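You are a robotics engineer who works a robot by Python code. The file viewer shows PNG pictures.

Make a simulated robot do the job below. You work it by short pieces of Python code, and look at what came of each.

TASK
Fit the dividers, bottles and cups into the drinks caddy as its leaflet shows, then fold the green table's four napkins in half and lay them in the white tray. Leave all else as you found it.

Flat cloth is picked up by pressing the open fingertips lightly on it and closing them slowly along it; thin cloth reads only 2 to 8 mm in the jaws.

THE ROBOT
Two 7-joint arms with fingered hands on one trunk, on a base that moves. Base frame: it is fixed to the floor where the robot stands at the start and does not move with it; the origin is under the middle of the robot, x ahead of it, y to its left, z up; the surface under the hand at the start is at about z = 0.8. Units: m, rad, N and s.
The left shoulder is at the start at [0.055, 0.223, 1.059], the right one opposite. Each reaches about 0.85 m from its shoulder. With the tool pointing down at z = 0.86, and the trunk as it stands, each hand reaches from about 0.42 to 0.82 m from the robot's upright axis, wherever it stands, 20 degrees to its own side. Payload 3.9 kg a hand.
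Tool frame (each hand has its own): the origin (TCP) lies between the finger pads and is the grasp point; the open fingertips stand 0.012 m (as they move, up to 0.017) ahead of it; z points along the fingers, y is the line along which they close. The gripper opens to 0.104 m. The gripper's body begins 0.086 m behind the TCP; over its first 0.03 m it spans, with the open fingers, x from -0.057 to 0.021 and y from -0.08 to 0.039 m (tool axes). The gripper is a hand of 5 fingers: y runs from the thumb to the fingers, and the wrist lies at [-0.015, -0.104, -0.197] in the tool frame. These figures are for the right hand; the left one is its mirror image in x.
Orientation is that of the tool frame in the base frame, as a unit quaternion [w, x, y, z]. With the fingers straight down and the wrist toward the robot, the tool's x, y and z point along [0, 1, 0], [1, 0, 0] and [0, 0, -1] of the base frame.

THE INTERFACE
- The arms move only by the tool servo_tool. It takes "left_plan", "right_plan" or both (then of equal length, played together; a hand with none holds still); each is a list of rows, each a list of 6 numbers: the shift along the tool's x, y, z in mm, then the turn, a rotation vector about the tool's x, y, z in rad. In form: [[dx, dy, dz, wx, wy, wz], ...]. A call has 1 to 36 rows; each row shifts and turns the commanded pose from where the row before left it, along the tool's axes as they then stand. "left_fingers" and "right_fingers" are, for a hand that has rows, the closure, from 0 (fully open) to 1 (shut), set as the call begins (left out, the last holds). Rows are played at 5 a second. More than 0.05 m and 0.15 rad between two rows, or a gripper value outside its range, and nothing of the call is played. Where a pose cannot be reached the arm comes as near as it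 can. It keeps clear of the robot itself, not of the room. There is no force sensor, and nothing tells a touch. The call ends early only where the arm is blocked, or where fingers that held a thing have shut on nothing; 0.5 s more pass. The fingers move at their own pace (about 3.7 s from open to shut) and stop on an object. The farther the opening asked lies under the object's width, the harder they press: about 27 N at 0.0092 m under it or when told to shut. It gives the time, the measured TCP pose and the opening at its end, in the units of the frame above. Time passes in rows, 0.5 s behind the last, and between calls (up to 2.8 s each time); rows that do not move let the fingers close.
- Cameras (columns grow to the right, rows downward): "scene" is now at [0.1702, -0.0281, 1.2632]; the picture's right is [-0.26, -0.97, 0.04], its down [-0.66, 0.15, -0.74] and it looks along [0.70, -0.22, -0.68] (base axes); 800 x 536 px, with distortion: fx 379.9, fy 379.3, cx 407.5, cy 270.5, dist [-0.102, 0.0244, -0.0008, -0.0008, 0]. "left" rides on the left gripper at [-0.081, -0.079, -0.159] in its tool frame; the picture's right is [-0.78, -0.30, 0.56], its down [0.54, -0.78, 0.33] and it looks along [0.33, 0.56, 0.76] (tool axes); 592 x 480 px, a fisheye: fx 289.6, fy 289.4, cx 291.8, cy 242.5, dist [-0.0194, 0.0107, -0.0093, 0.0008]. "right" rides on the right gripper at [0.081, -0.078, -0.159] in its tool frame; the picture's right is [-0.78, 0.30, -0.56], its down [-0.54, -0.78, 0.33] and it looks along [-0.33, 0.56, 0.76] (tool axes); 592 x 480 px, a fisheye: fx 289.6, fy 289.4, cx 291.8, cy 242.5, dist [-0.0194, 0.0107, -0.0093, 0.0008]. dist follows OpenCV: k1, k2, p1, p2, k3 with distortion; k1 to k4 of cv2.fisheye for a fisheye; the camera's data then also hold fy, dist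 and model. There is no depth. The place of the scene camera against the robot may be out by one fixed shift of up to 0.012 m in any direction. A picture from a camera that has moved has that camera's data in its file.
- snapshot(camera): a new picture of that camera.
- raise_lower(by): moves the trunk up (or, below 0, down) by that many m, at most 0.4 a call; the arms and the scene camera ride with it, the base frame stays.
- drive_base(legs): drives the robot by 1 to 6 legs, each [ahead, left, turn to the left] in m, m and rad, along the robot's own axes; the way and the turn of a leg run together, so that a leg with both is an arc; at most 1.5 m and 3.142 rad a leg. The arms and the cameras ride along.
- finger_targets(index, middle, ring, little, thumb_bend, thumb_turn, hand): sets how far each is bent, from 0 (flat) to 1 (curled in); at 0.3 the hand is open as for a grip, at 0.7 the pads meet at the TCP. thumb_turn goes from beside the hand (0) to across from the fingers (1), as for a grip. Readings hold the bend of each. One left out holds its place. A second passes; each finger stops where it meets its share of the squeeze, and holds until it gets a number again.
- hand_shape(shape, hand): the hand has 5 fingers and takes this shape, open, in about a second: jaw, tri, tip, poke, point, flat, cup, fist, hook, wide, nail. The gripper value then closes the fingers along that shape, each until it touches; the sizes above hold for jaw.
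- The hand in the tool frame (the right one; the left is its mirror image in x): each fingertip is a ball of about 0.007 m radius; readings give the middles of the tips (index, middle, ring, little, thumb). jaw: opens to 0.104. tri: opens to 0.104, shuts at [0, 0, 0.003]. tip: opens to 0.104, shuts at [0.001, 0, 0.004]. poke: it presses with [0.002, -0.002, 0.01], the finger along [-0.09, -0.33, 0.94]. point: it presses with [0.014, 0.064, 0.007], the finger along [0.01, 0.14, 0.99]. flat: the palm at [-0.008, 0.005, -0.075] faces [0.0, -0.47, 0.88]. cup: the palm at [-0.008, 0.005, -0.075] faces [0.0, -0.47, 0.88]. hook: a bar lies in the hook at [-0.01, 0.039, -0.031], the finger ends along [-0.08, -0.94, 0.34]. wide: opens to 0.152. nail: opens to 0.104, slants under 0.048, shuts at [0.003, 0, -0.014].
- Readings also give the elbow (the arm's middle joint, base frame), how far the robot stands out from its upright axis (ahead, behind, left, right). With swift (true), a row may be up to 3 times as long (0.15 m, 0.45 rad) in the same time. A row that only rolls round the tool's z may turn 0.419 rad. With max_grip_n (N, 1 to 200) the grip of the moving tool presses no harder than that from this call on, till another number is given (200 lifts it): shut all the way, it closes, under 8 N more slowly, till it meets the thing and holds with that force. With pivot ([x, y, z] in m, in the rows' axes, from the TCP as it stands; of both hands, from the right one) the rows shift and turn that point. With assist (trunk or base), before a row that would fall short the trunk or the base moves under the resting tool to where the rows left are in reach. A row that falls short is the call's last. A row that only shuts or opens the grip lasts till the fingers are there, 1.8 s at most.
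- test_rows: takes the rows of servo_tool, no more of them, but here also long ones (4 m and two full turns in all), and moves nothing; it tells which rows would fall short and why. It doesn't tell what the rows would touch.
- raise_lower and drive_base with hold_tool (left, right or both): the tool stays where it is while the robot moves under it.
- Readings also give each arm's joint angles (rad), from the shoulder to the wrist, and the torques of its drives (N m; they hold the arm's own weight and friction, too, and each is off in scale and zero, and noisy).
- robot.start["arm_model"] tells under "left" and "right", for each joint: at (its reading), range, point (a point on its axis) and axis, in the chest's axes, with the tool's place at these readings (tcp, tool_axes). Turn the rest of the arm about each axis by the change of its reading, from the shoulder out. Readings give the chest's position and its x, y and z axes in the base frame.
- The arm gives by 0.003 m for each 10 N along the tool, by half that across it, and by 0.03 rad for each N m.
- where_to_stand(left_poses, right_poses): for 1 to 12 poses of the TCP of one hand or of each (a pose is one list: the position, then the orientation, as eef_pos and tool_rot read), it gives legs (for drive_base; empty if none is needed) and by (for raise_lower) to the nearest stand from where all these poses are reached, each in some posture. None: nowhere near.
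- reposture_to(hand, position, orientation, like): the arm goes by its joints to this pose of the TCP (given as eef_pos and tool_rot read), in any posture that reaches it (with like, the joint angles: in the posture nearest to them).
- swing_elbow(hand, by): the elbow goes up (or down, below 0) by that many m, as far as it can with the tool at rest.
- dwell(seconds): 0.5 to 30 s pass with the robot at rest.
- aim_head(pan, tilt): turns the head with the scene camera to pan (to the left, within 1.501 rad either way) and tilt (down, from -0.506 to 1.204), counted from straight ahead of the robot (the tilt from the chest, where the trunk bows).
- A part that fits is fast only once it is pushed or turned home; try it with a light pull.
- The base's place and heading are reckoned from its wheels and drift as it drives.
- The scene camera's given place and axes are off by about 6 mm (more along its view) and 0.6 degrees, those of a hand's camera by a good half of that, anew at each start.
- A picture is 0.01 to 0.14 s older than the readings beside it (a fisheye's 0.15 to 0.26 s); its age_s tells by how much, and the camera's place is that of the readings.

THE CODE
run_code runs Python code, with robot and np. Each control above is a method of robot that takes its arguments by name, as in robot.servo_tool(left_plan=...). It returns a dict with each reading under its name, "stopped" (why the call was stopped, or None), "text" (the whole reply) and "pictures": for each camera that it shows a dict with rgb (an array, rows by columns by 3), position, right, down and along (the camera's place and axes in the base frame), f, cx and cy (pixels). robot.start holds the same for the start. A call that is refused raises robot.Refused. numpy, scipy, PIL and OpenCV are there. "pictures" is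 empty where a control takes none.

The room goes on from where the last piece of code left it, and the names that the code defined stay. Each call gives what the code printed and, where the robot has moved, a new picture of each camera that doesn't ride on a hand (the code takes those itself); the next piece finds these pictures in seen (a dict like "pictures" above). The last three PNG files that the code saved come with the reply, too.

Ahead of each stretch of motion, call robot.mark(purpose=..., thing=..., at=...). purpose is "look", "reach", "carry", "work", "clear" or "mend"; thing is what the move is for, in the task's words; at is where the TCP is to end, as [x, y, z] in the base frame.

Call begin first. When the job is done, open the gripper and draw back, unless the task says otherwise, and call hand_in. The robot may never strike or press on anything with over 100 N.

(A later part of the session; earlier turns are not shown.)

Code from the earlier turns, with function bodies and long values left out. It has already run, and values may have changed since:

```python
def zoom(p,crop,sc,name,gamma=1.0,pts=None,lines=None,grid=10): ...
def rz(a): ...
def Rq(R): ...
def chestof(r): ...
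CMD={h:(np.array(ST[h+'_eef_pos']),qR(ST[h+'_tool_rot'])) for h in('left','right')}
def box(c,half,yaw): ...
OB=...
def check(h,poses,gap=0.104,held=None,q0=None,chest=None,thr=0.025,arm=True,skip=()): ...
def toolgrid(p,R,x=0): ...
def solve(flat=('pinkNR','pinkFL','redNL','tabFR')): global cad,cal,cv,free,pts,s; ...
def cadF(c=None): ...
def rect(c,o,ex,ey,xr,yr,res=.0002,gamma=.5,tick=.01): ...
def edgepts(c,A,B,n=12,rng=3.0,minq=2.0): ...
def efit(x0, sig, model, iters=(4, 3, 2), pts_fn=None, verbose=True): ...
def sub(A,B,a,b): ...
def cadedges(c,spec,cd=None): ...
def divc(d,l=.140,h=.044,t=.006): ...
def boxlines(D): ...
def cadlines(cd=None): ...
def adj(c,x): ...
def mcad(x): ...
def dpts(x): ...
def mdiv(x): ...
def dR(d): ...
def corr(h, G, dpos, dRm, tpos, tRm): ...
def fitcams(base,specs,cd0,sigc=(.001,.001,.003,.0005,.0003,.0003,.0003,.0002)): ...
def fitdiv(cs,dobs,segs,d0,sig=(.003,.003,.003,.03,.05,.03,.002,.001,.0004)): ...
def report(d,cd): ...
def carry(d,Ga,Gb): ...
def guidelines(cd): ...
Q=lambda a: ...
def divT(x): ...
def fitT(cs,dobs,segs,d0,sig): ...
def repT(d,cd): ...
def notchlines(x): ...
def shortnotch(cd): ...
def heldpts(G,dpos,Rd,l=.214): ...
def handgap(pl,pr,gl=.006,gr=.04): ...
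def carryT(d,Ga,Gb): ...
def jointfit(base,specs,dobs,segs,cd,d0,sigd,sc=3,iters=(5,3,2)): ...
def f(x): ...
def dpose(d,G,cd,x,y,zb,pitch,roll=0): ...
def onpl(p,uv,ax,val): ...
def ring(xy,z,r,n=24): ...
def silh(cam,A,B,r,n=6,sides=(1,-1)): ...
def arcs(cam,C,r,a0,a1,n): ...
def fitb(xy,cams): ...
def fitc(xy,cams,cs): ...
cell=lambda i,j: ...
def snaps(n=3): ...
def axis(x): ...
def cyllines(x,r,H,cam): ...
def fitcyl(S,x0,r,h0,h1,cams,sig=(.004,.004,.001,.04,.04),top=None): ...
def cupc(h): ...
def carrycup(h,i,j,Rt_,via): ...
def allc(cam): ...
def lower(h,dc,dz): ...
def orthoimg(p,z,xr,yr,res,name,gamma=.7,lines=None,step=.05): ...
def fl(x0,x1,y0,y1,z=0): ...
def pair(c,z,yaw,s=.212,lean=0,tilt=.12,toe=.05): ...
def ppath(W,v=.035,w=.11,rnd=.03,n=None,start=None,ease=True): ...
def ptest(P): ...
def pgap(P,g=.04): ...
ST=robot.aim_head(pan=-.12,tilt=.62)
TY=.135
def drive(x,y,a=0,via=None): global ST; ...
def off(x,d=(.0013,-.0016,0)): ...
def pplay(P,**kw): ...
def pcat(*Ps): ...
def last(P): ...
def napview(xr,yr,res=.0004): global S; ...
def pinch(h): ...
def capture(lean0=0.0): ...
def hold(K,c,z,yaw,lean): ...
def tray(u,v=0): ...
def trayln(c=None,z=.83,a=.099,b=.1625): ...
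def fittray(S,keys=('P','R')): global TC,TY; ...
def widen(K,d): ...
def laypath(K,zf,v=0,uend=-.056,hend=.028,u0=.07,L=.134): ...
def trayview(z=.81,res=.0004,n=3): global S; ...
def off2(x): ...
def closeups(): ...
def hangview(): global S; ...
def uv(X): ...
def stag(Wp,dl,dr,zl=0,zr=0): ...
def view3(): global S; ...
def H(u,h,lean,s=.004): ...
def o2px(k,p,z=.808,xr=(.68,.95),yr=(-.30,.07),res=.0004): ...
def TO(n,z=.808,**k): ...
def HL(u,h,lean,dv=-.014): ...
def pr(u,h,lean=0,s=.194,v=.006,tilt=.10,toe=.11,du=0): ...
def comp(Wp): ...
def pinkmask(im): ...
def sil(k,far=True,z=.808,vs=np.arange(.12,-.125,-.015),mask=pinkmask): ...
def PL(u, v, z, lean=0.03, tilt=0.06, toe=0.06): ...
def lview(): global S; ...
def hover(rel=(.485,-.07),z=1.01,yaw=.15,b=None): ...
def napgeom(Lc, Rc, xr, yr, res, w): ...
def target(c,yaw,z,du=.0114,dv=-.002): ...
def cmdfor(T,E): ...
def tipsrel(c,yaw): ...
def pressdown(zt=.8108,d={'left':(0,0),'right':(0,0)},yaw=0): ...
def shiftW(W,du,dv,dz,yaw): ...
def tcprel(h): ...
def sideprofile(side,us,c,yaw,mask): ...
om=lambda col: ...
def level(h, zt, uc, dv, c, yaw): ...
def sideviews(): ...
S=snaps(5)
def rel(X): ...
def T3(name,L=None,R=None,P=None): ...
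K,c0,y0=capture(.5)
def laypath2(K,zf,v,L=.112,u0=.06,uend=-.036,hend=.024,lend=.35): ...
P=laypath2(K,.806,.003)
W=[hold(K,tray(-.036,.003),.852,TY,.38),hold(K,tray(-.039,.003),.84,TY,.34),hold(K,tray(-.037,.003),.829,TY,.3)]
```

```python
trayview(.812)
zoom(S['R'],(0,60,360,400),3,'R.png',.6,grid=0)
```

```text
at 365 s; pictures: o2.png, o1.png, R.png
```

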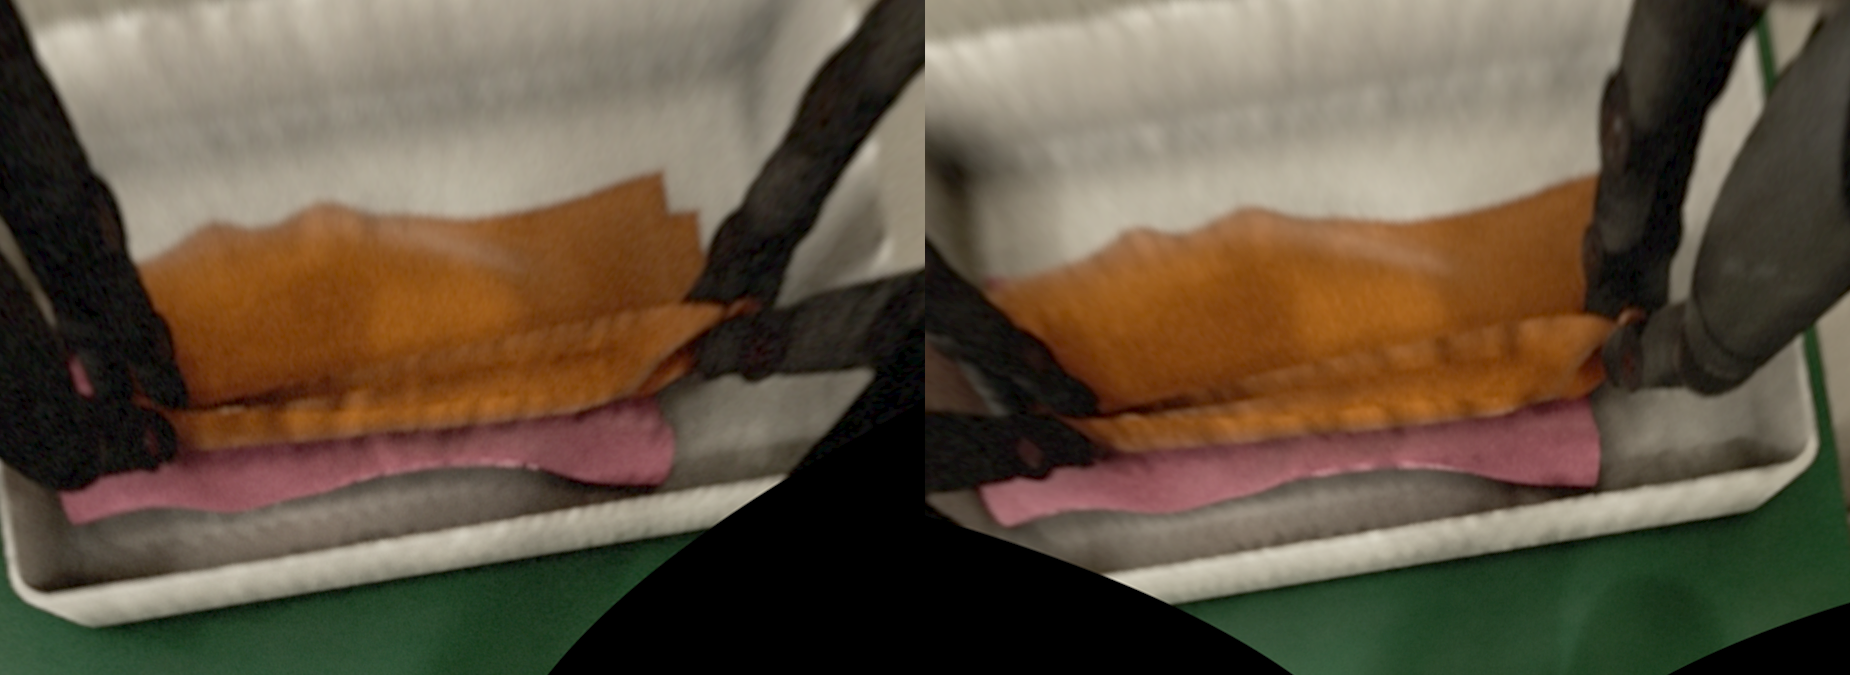

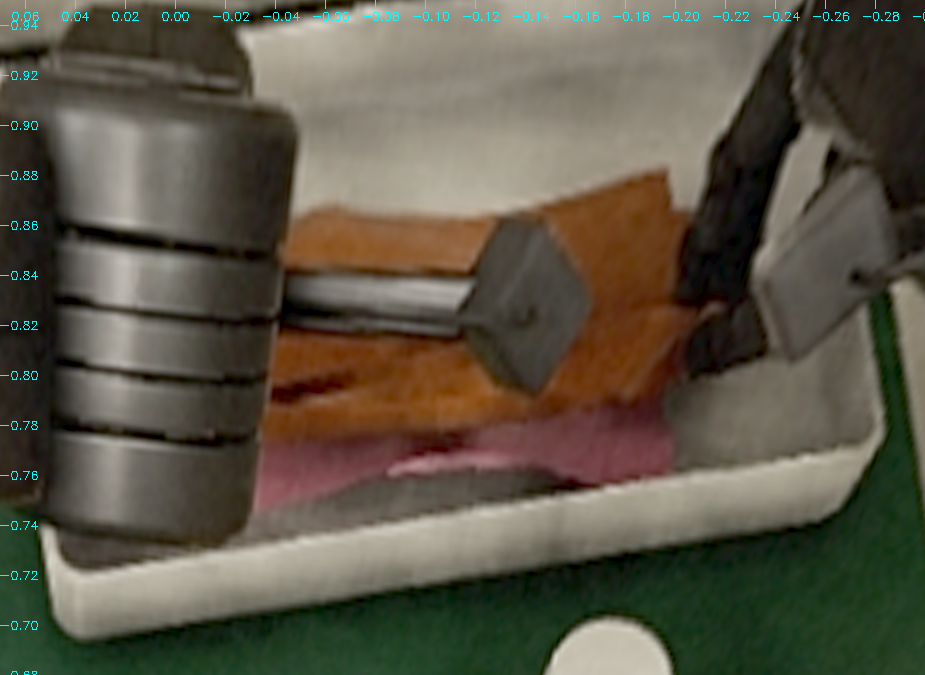

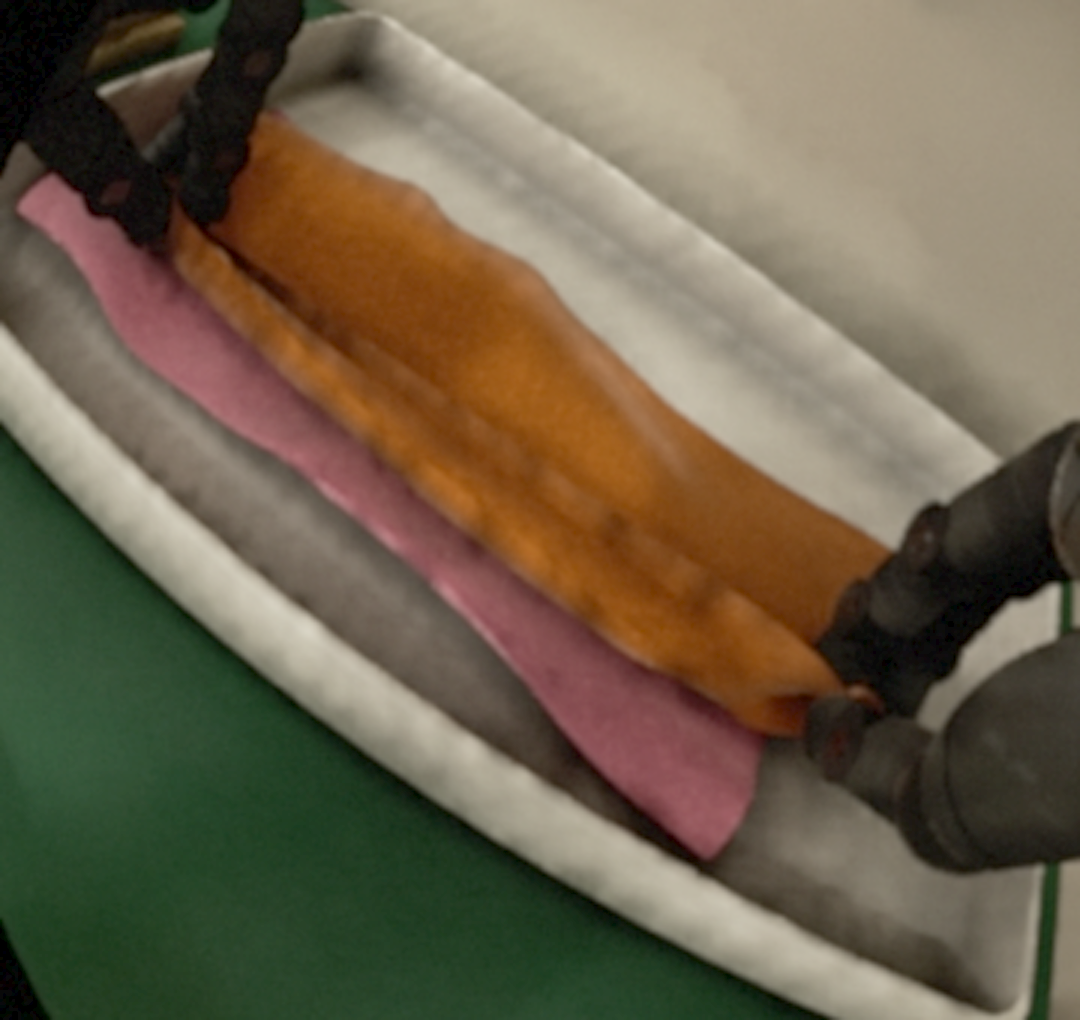

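```python
W=[hold(K,tray(-.047,.003),.833,TY,.3),hold(K,tray(-.06,.003),.846,TY,.3),hold(K,tray(-.062,.003),.895,TY,.25)]
P=ppath(W,v=.014,w=.06,rnd=.008)
check('left',P['left'],gap=.025,thr=.03,skip=('table',));check('right',P['right'],gap=.025,thr=.03,skip=('table',))
robot.mark(purpose='clear',thing='orange napkin',at=P['right'][-1][0].tolist())
try:
    pplay({h:[CMD[h]] for h in CMD},lf=.78,rf=.78,max_grip_n=14,quiet=True)
except RuntimeError as e: print('stop',e)
print({k:ST[k] for k in ST if 'fingertips' in k or 'gap' in k})
pplay(P)
```

```text
left 8 rows; close: {('tray', 'fing'): (0.0195, 0), ('tray', 'thumb'): (0.0186, 1)} ik err 0.0000 q [ 1.92  0.22 -1.8   1.59  0.84 -1.27  1.58] elbow [0.5131 0.3032 1.1156]
right 8 rows; close: {('tray', 'fing'): (0.017, 0), ('tray', 'thumb'): (0.0099, 1)} ik err 0.0000 q [-0.75  2.43  0.57  1.69  1.13 -0.3   1.16] elbow [ 0.4024 -0.3992  1.2027]
{'left_finger_gap': 0.0254, 'left_fingertips': [[-0.0076, 0.0196, 0.0043], [0.0075, 0.019, 0.0041], [0.025, -0.007, -0.0554], [0.0355, -0.008, -0.0623], [0.0003, -0.019, 0.0021]], 'right_finger_gap': 0.0252, 'right_fingertips': [[0.0092, 0.019, 0.0046], [-0.0091, 0.0189, 0.0039], [-0.0257, -0.0065, -0.0542], [-0.0363, -0.0084, -0.0622], [0.0, -0.0204, 0.0037]]}
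left pos [ 0.7502 -0.0005  0.8984] err mm [-0.5 -1.1 -0.4] rot err [0.004 0.004 0.   ] gap 0.0254 elbow [0.512, 0.303, 1.117] 
   q [1.922, 0.215, -1.792, 1.593, 0.84, -1.274, 1.583] tq [18.66, 1.09, 5.06, -0.95, -1.09, -0.1, -0.13]
right pos [ 0.7758 -0.2098  0.8972] err mm [0.  0.2 0.5] rot err [ 0.002 -0.002 -0.004] gap 0.0251 elbow [0.398, -0.407, 1.194] 
   q [-0.773, 2.393, 0.635, 1.695, 1.138, -0.349, 1.114] tq [15.36, 4.02, 6.31, -3.0, -0.36, 0.46, 0.06]
at 370 s; pictures: scene
```

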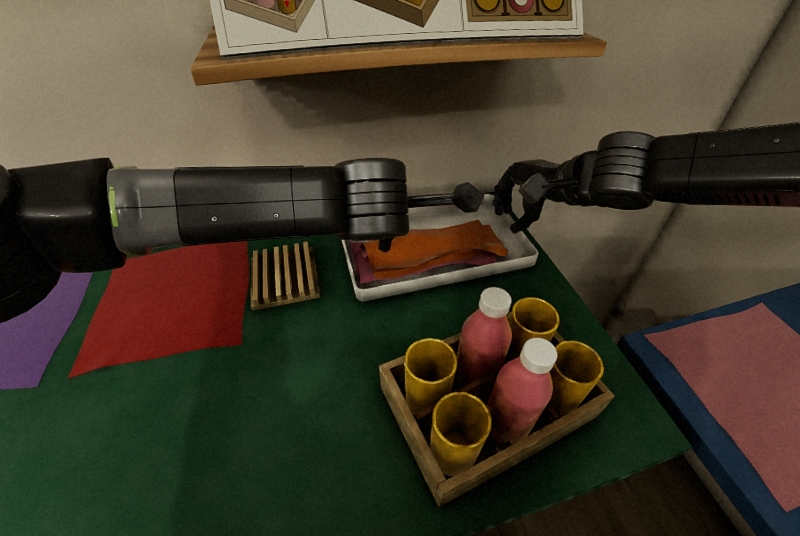

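```python
trayview(.812)
zoom(S['R'],(0,80,360,440),3,'R.png',.6,grid=0)
```

```text
at 370 s; pictures: o2.png, o1.png, R.png
```

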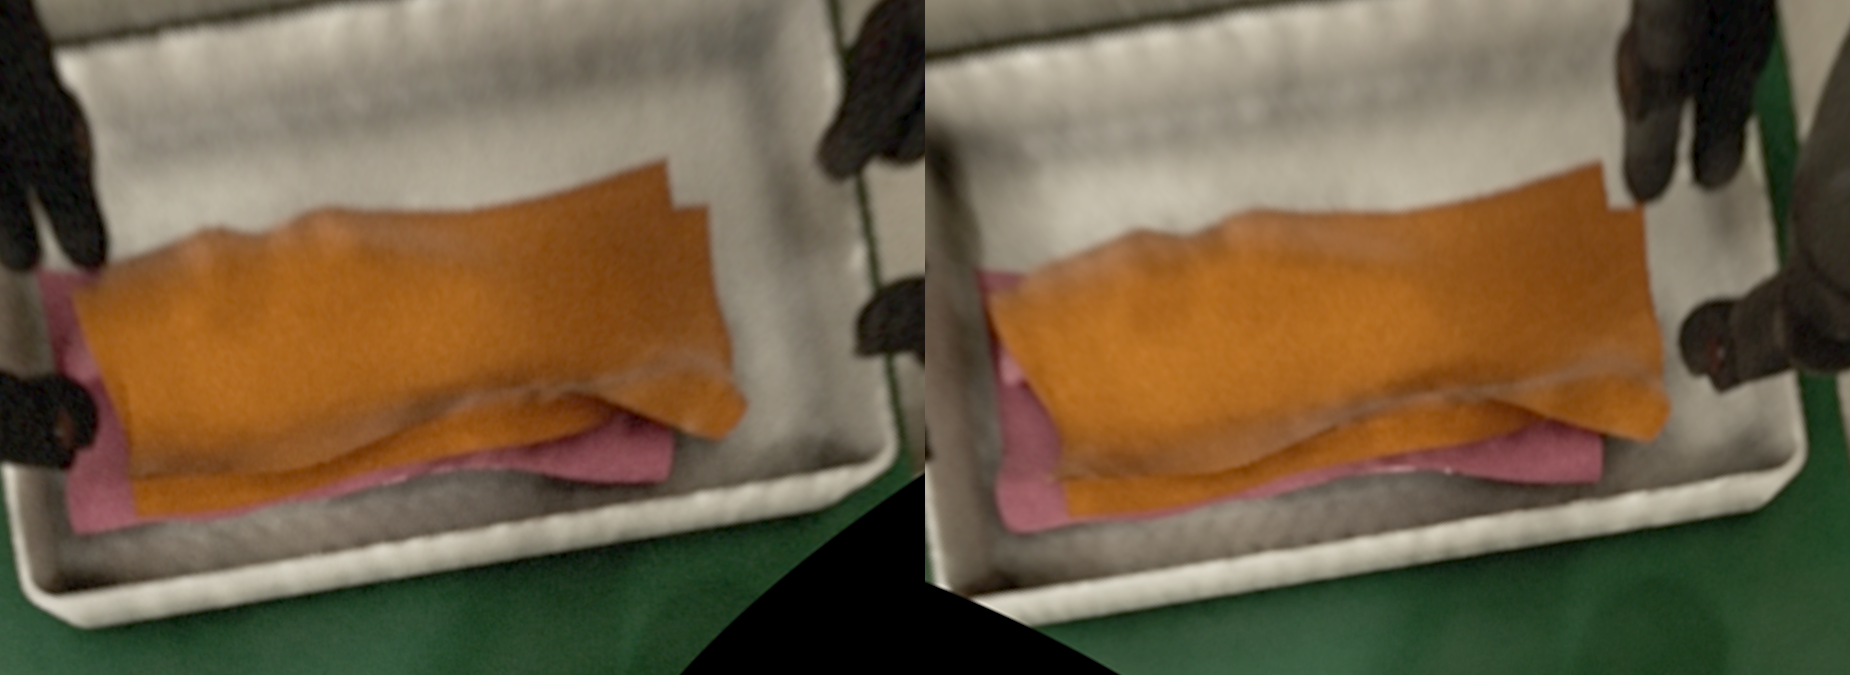

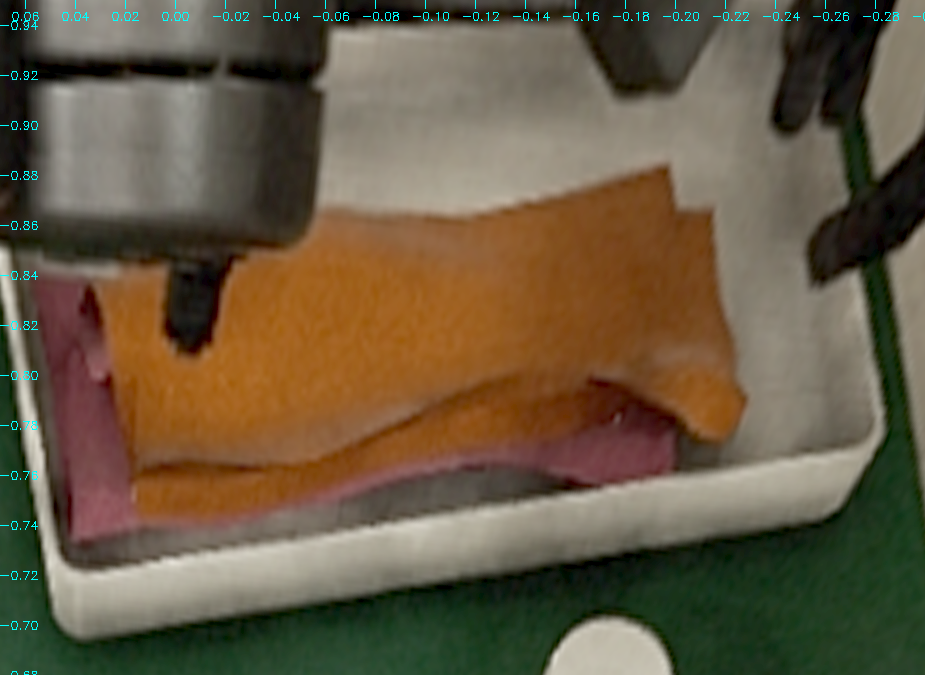

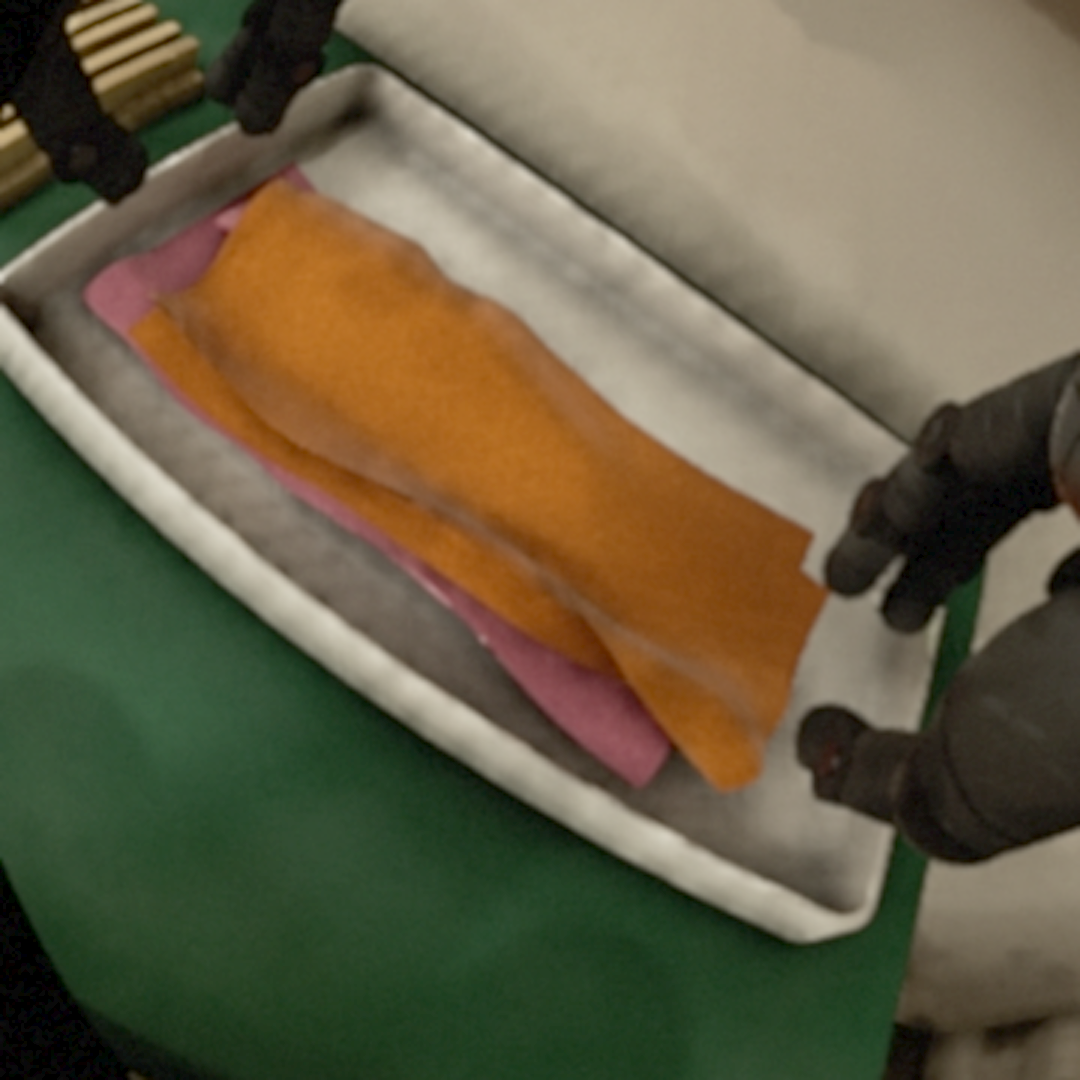

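```python
w=925
for n,a,b in [('bump1',(215,228),(1140,230)),('bump2',(325,208),(1252,210)),('NR',(665,158),(1601,160)),('FR',(708,207),(1643,208)),('leftcorner',(73,295),(988,298)),('botcrestL',(136,515),(1067,517)),('topcrestL',(132,477),(1058,480)),('loopR',(746,405),(1670,405)),('loopR2',(725,440),(1650,441)),('notch',(580,395),(1490,398))]:
    TO(n,.812,L=a,R=(b[0]-w,b[1]))
zoom(S['L'],(260,120,592,400),4,'L.png',.55,grid=0)
zoom(S['R'],(20,120,200,280),7,'R.png',.55,grid=0)
zoom(S['P'],(340,200,540,300),7,'P.png',.55,grid=0)
```

```text
bump1 [0.048  0.0743 0.8127] [array([0.2, 0.2]), array([ 0.1, -0.2])]
bump2 [0.0512 0.0296 0.8104] [array([0.2, 0.2]), array([ 0.2, -0.2])]
NR [ 0.0606 -0.1163  0.7993] [array([0.3, 0.3]), array([ 0.3, -0.4])]
FR [ 0.0363 -0.1301  0.8006] [array([0.2, 0.3]), array([ 0.2, -0.3])]
leftcorner [0.0208 0.1303 0.8229] [array([0.1, 0.1]), array([ 0.1, -0.2])]
botcrestL [-0.0569  0.1256  0.8066] [array([0.3, 0.5]), array([ 0.3, -0.4])]
topcrestL [-0.0448  0.1228  0.8123] [array([0.3, 0.5]), array([ 0.3, -0.4])]
loopR [-0.0551 -0.1233  0.8131] [array([-0., -0.]), array([-0.,  0.])]
loopR2 [-0.0672 -0.1136  0.8119] [array([0.1, 0.1]), array([ 0.1, -0.2])]
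notch [-0.0497 -0.052   0.8269] [array([0.1, 0.1]), array([ 0.1, -0.1])]
at 370 s; pictures: L.png, R.png, P.png
```

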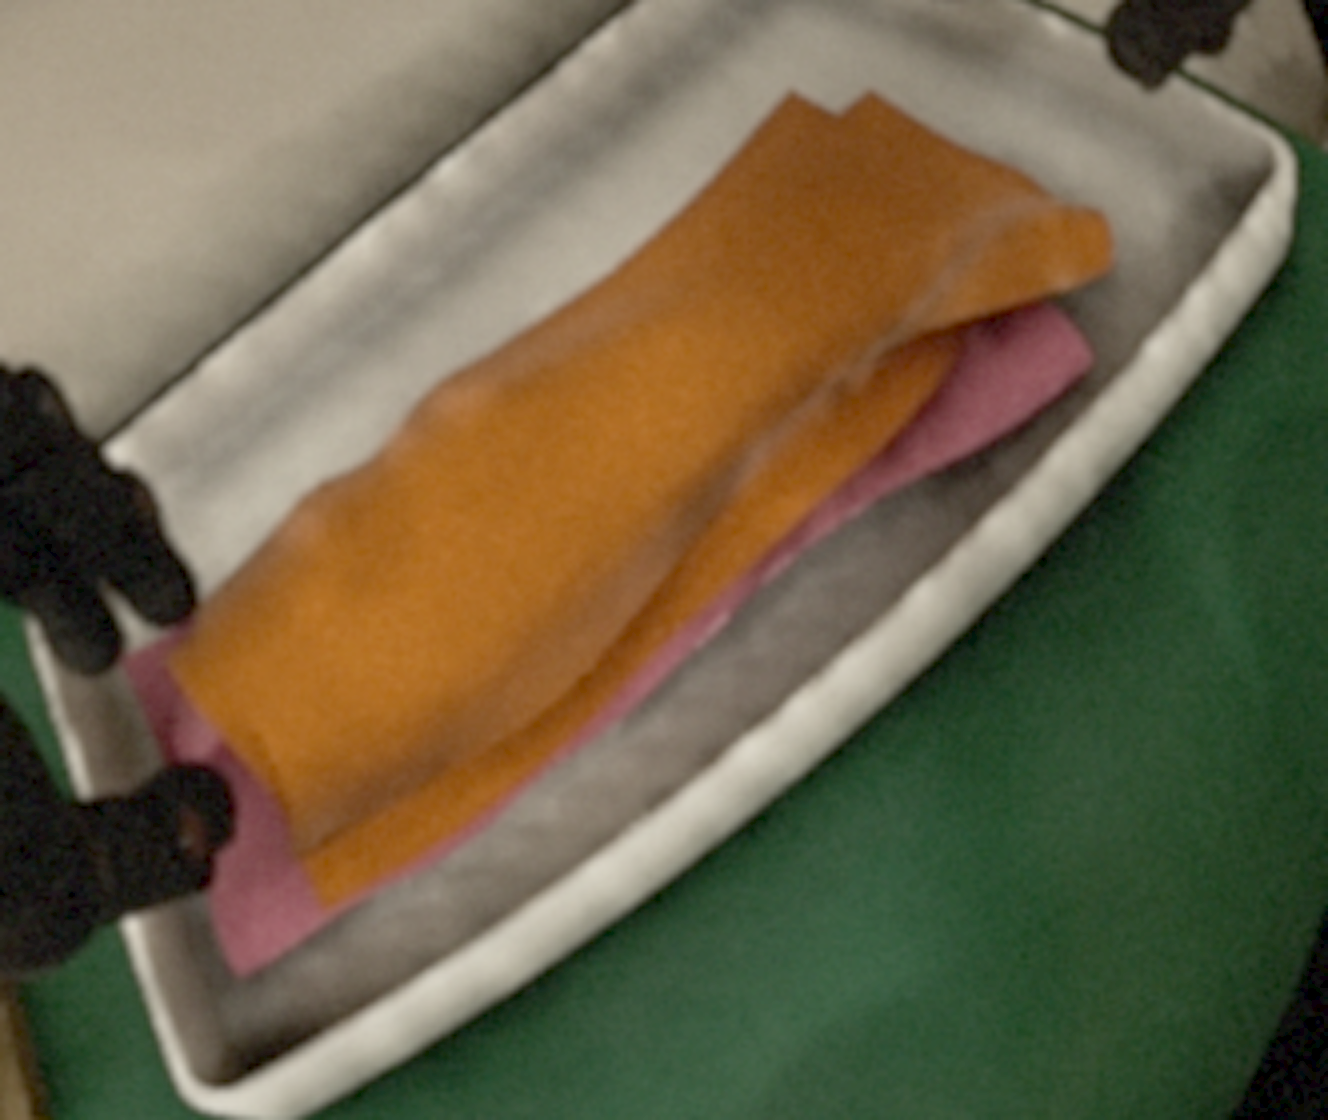

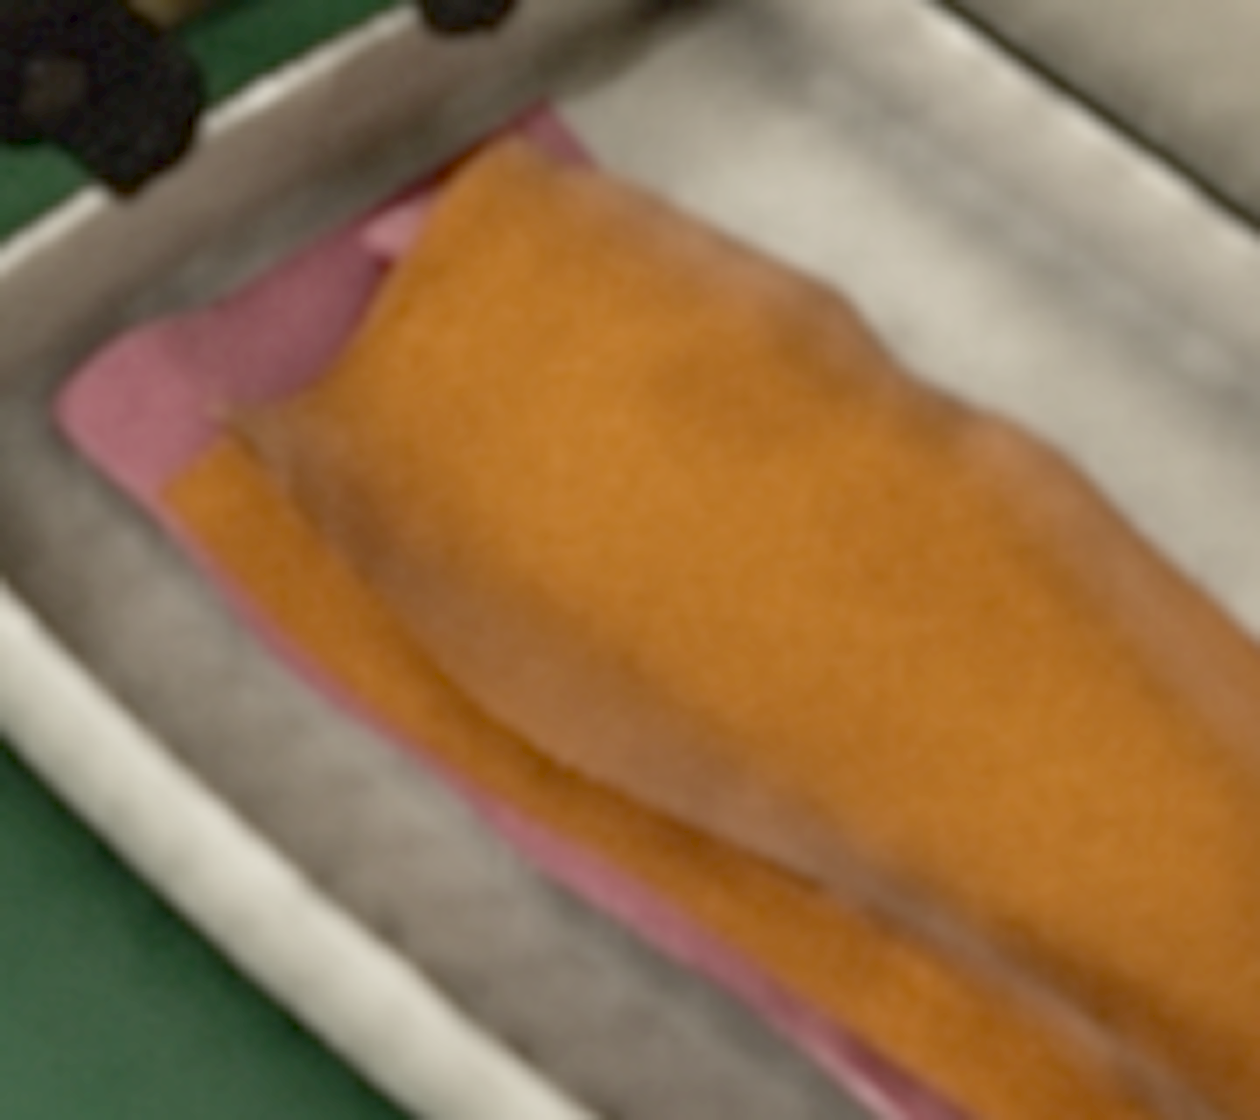

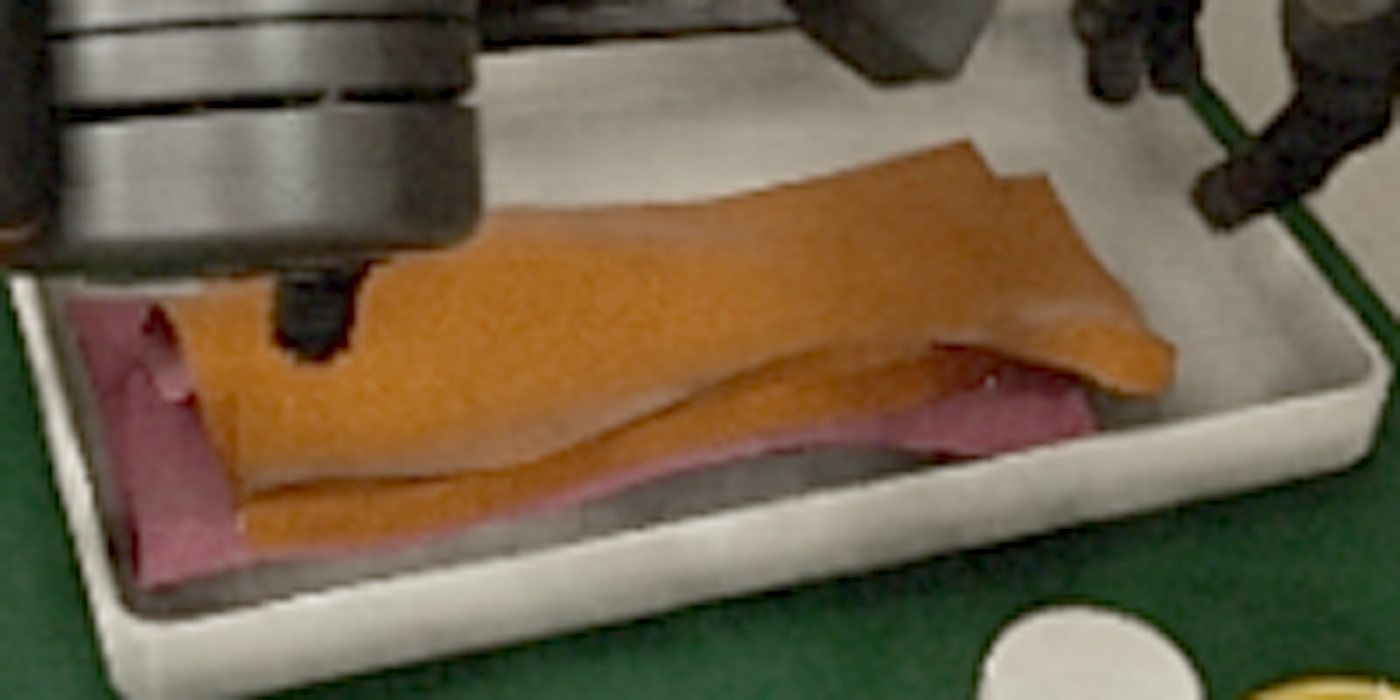

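```python
orthoimg(S['P'],.804,(.55,.95),(.10,.60),.0005,'o1.png',gamma=.7,step=.02)
print(ST['robot x, y, heading'],(pinch('left')+pinch('right'))/2)
```

```text
[0.1373, 0.0317, -0.006] [ 0.7636 -0.105   0.8943]
at 370 s; pictures: o1.png
```

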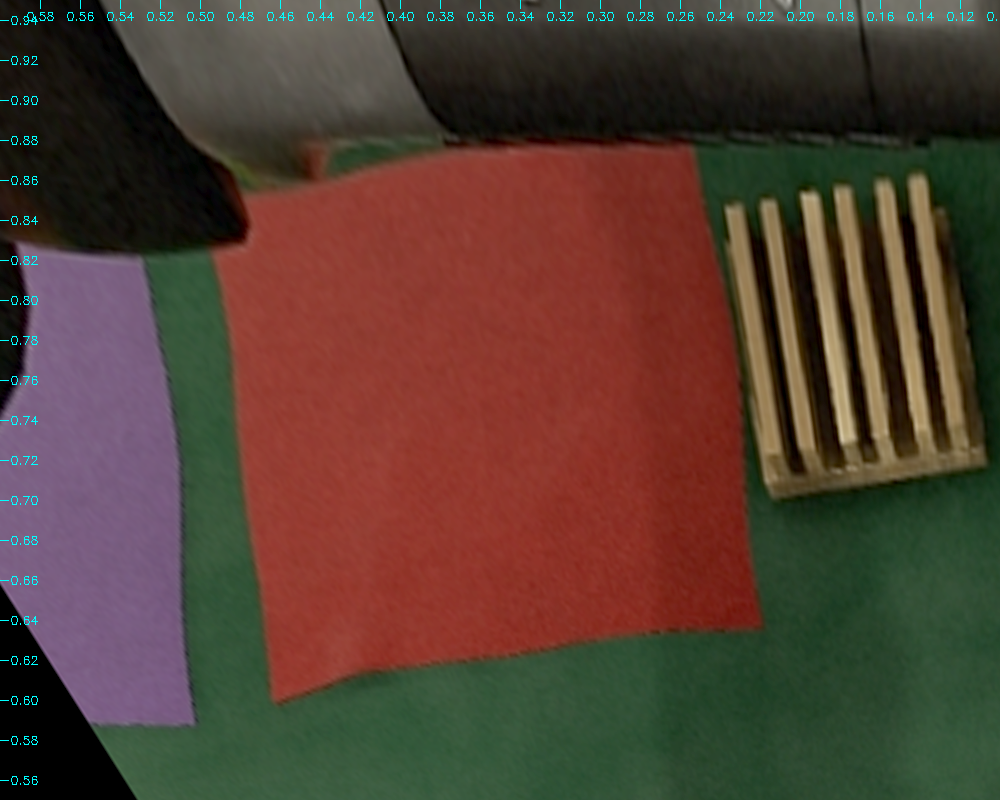

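```python
b=np.array(ST['robot x, y, heading']); ch=chestof(ST)
for h in CMD:
    for f in(.1,.25,.5):
        d=np.r_[(np.array([.095,.48])-b[:2])*f,0]
        check(h,[(CMD[h][0]+d,CMD[h][1])],gap=.025,thr=.05,chest=(ch[0]+d,ch[1]),skip=('table',))
robot.mark(purpose='reach',thing='red napkin',at=[.757,.256,.813])
drive(.095,.48,0)
```

```text
left 1 rows; close: {} ik err 0.0000 q [ 1.92  0.22 -1.79  1.59  0.84 -1.27  1.58] elbow [0.5087 0.348  1.1153]
left 1 rows; close: {} ik err 0.0000 q [ 1.92  0.22 -1.79  1.59  0.84 -1.27  1.58] elbow [0.5024 0.4152 1.1153]
left 1 rows; close: {} ik err 0.0000 q [ 1.92  0.22 -1.79  1.59  0.84 -1.27  1.58] elbow [0.4918 0.5273 1.1153]
right 1 rows; close: {} ik err 0.0000 q [-0.78  2.4   0.63  1.68  1.15 -0.34  1.1 ] elbow [ 0.3969 -0.3616  1.1934]
right 1 rows; close: {} ik err 0.0000 q [-0.78  2.4   0.63  1.68  1.15 -0.34  1.1 ] elbow [ 0.3905 -0.2943  1.1934]
right 1 rows; close: {} ik err 0.0000 q [-0.78  2.4   0.63  1.68  1.15 -0.34  1.1 ] elbow [ 0.3799 -0.1823  1.1934]
None [0.0884, 0.4652, 0.014] [0.1082, 0.4684, 1.0642]
left pos [0.7042 0.4501 0.8981] err mm [-0.5 -1.1 -0.4] rot err [0.004 0.004 0.   ] gap 0.0254 elbow [0.459, 0.75, 1.116] 
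   q [1.922, 0.213, -1.792, 1.592, 0.841, -1.274, 1.581] tq [18.78, 0.74, 4.66, -0.67, -1.07, -0.21, -0.15]
right pos [0.734  0.2414 0.8962] err mm [0.  0.2 0.5] rot err [ 0.002 -0.002 -0.004] gap 0.0251 elbow [0.36, 0.038, 1.194] 
   q [-0.773, 2.393, 0.634, 1.693, 1.138, -0.347, 1.114] tq [16.02, 4.0, 6.55, -2.62, -0.38, 0.6, 0.02]
at 373 s; pictures: scene
```

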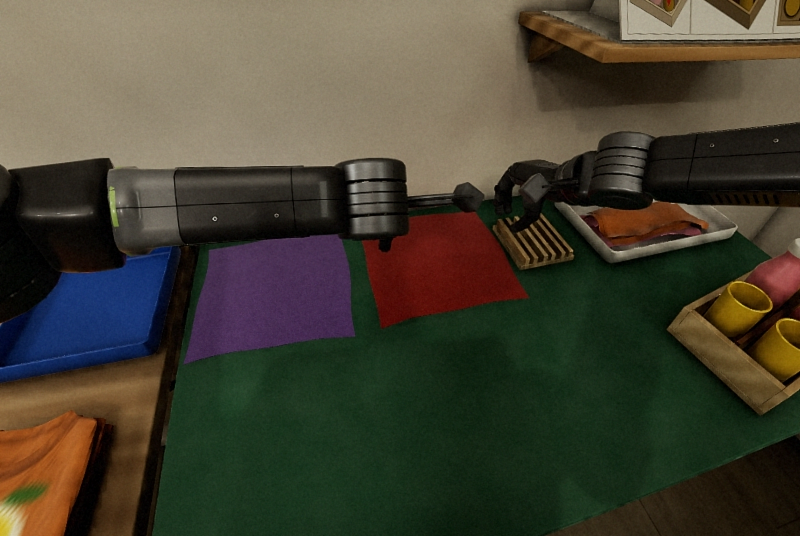

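```python
xr=(.56,.92);yr=(.18,.54)
napview(xr,yr,.0005)
```

```text
at 373 s; pictures: o2.png, o1.png
```

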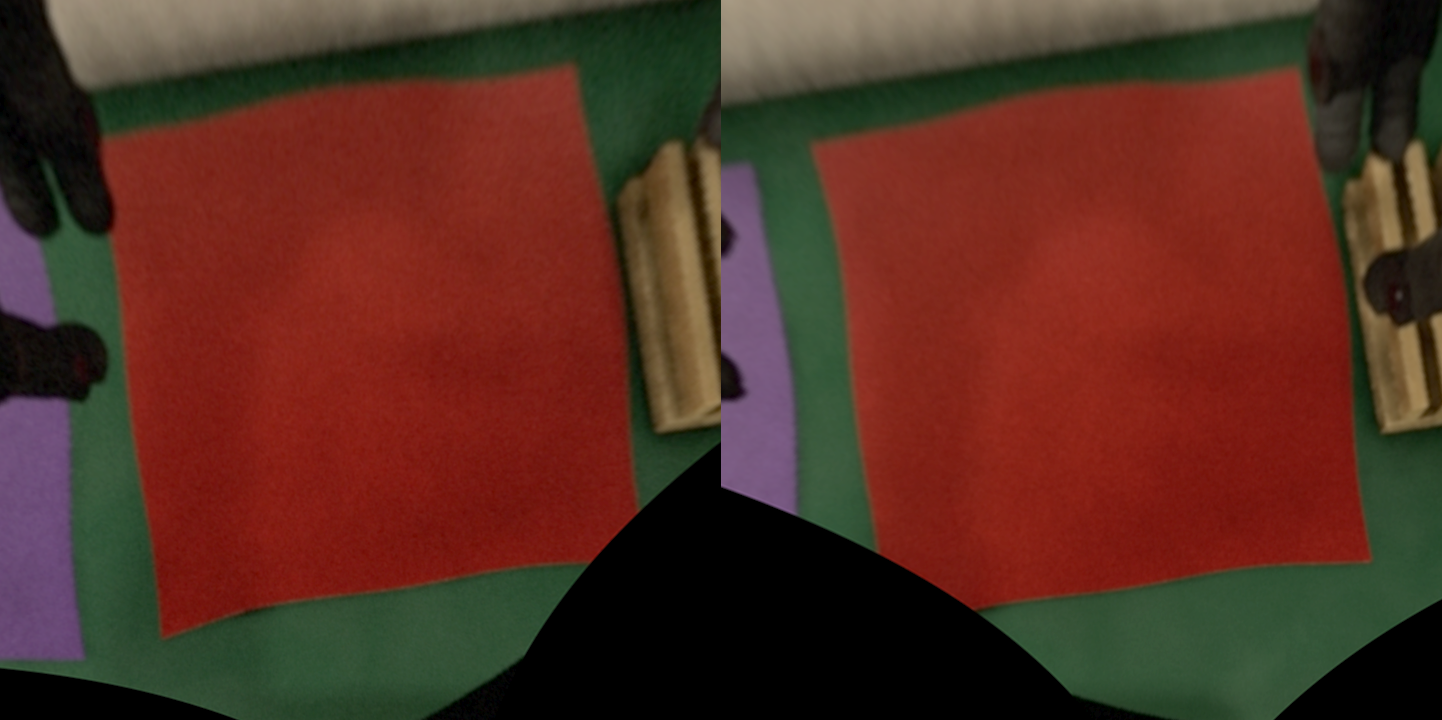

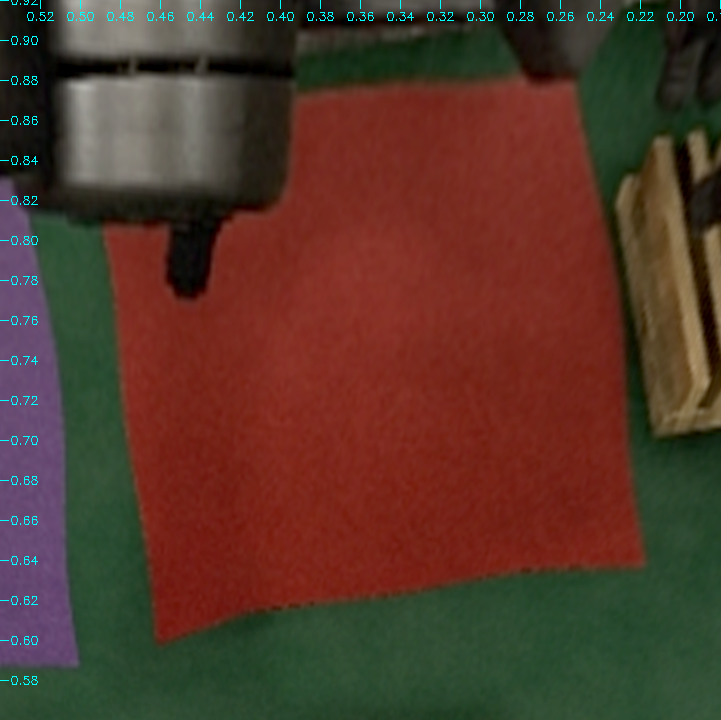

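```python
c=np.array([.744,.355]); yaw=.15
OB['rack']=box([.772,.172,.815],[.062,.053,.014],.16)
def prepose(c,yaw,z,du=.003,dv=-.003,s=.207):
    cc=c+rz(yaw)[:2,:2]@[du,dv]
    return {'left':pair(cc,z,yaw,s,.015,.06,.11)['left'],'right':pair(cc,z,yaw,s,.003,.06,.11)['right']}
A=prepose(c,yaw,.823)
P=ppath([prepose(c,yaw,.85),A],v=.016,w=.05,rnd=.02)
check('left',P['left'],gap=.075,thr=.03,skip=('table',));check('right',P['right'],gap=.075,thr=.03,skip=('table',)); t_=ptest(P); print(len(P['left']),pgap(P,.075),t_[:60]); assert t_.startswith('every')
robot.mark(purpose='reach',thing='red napkin',at=[float(x) for x in A['right'][0]-[0,0,.011]])
pplay(P,lf=.3,rf=.31,max_grip_n=200)
tipsrel(c,yaw); print({k:ST[k] for k in ST if 'fingertips' in k or 'gap' in k})
```

```text
left 9 rows; close: {} ik err 0.0000 q [ 1.77  0.16 -1.77  1.28  1.03 -1.12  1.35] elbow [0.4681 0.732  1.0688]
right 9 rows; close: {('rack', 'fing'): (-0.0048, 7), ('rack', 'thumb'): (0.0127, 8)} ik err 0.0001 q [-1.06  2.54  0.79  1.32  1.82 -0.49  0.43] elbow [0.4182 0.0778 1.1415]
9 0.0218 every row is in reach
left fingertips at the last pose, as n
left pos [0.7307 0.4559 0.8228] err mm [-1.2  1.1 -0.2] rot err [ 0.003  0.    -0.003] gap 0.0697 elbow [0.466, 0.736, 1.07] 
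   q [1.77, 0.168, -1.77, 1.295, 1.026, -1.126, 1.358] tq [19.3, -0.31, 4.69, -0.59, -0.75, 0.1, -0.2]
right pos [0.7632 0.2522 0.8244] err mm [0.3 2.1 1.4] rot err [ 0.001 -0.    -0.   ] gap 0.0696 elbow [0.415, 0.078, 1.144] 
   q [-1.058, 2.534, 0.799, 1.328, 1.799, -0.496, 0.445] tq [18.19, 2.34, 5.74, -2.94, -0.27, 0.8, 0.1]
left [array([0.0444, 0.0885, 0.82  ]), array([0.0462, 0.1047, 0.8191]), array([-0.0419,  0.1063,  0.8194])]
right [array([ 0.044 , -0.0906,  0.8211]), array([ 0.0475, -0.1087,  0.8201]), array([-0.0412, -0.1098,  0.8221])]
{'left_finger_gap': 0.0697, 'left_fingertips': [[-0.0082, 0.0437, 0.0039], [0.0081, 0.0436, 0.0039], [0.025, -0.007, -0.0554], [0.0355, -0.008, -0.0623], [-0.0003, -0.0441, 0.0028]], 'right_finger_gap': 0.0696, 'right_fingertips': [[0.0092, 0.0416, 0.004], [-0.0092, 0.0431, 0.0039], [-0.0257, -0.0065, -0.0542], [-0.0363, -0.0084, -0.0622], [-0.0005, -0.0451, 0.0021]]}
at 375 s; pictures: scene
```

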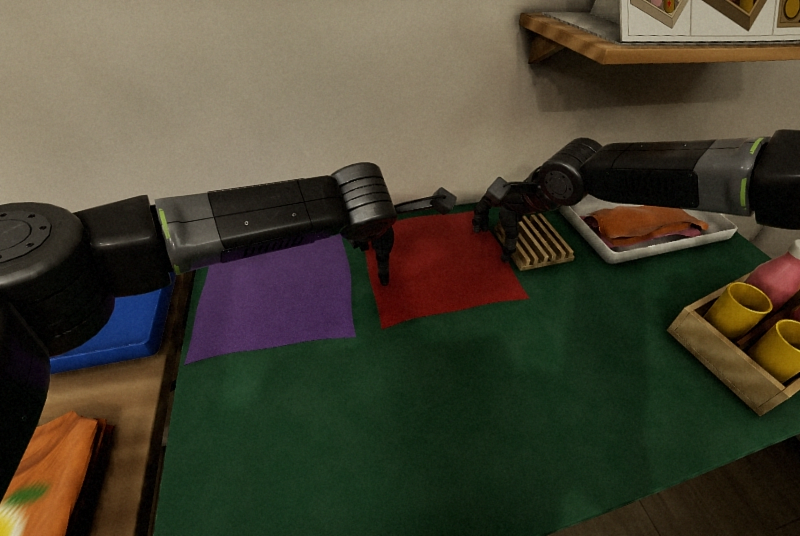

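```python
napview(xr,yr,.0005); sideviews()
```

```text
at 375 s; pictures: o2.png, o1.png, b.png
```

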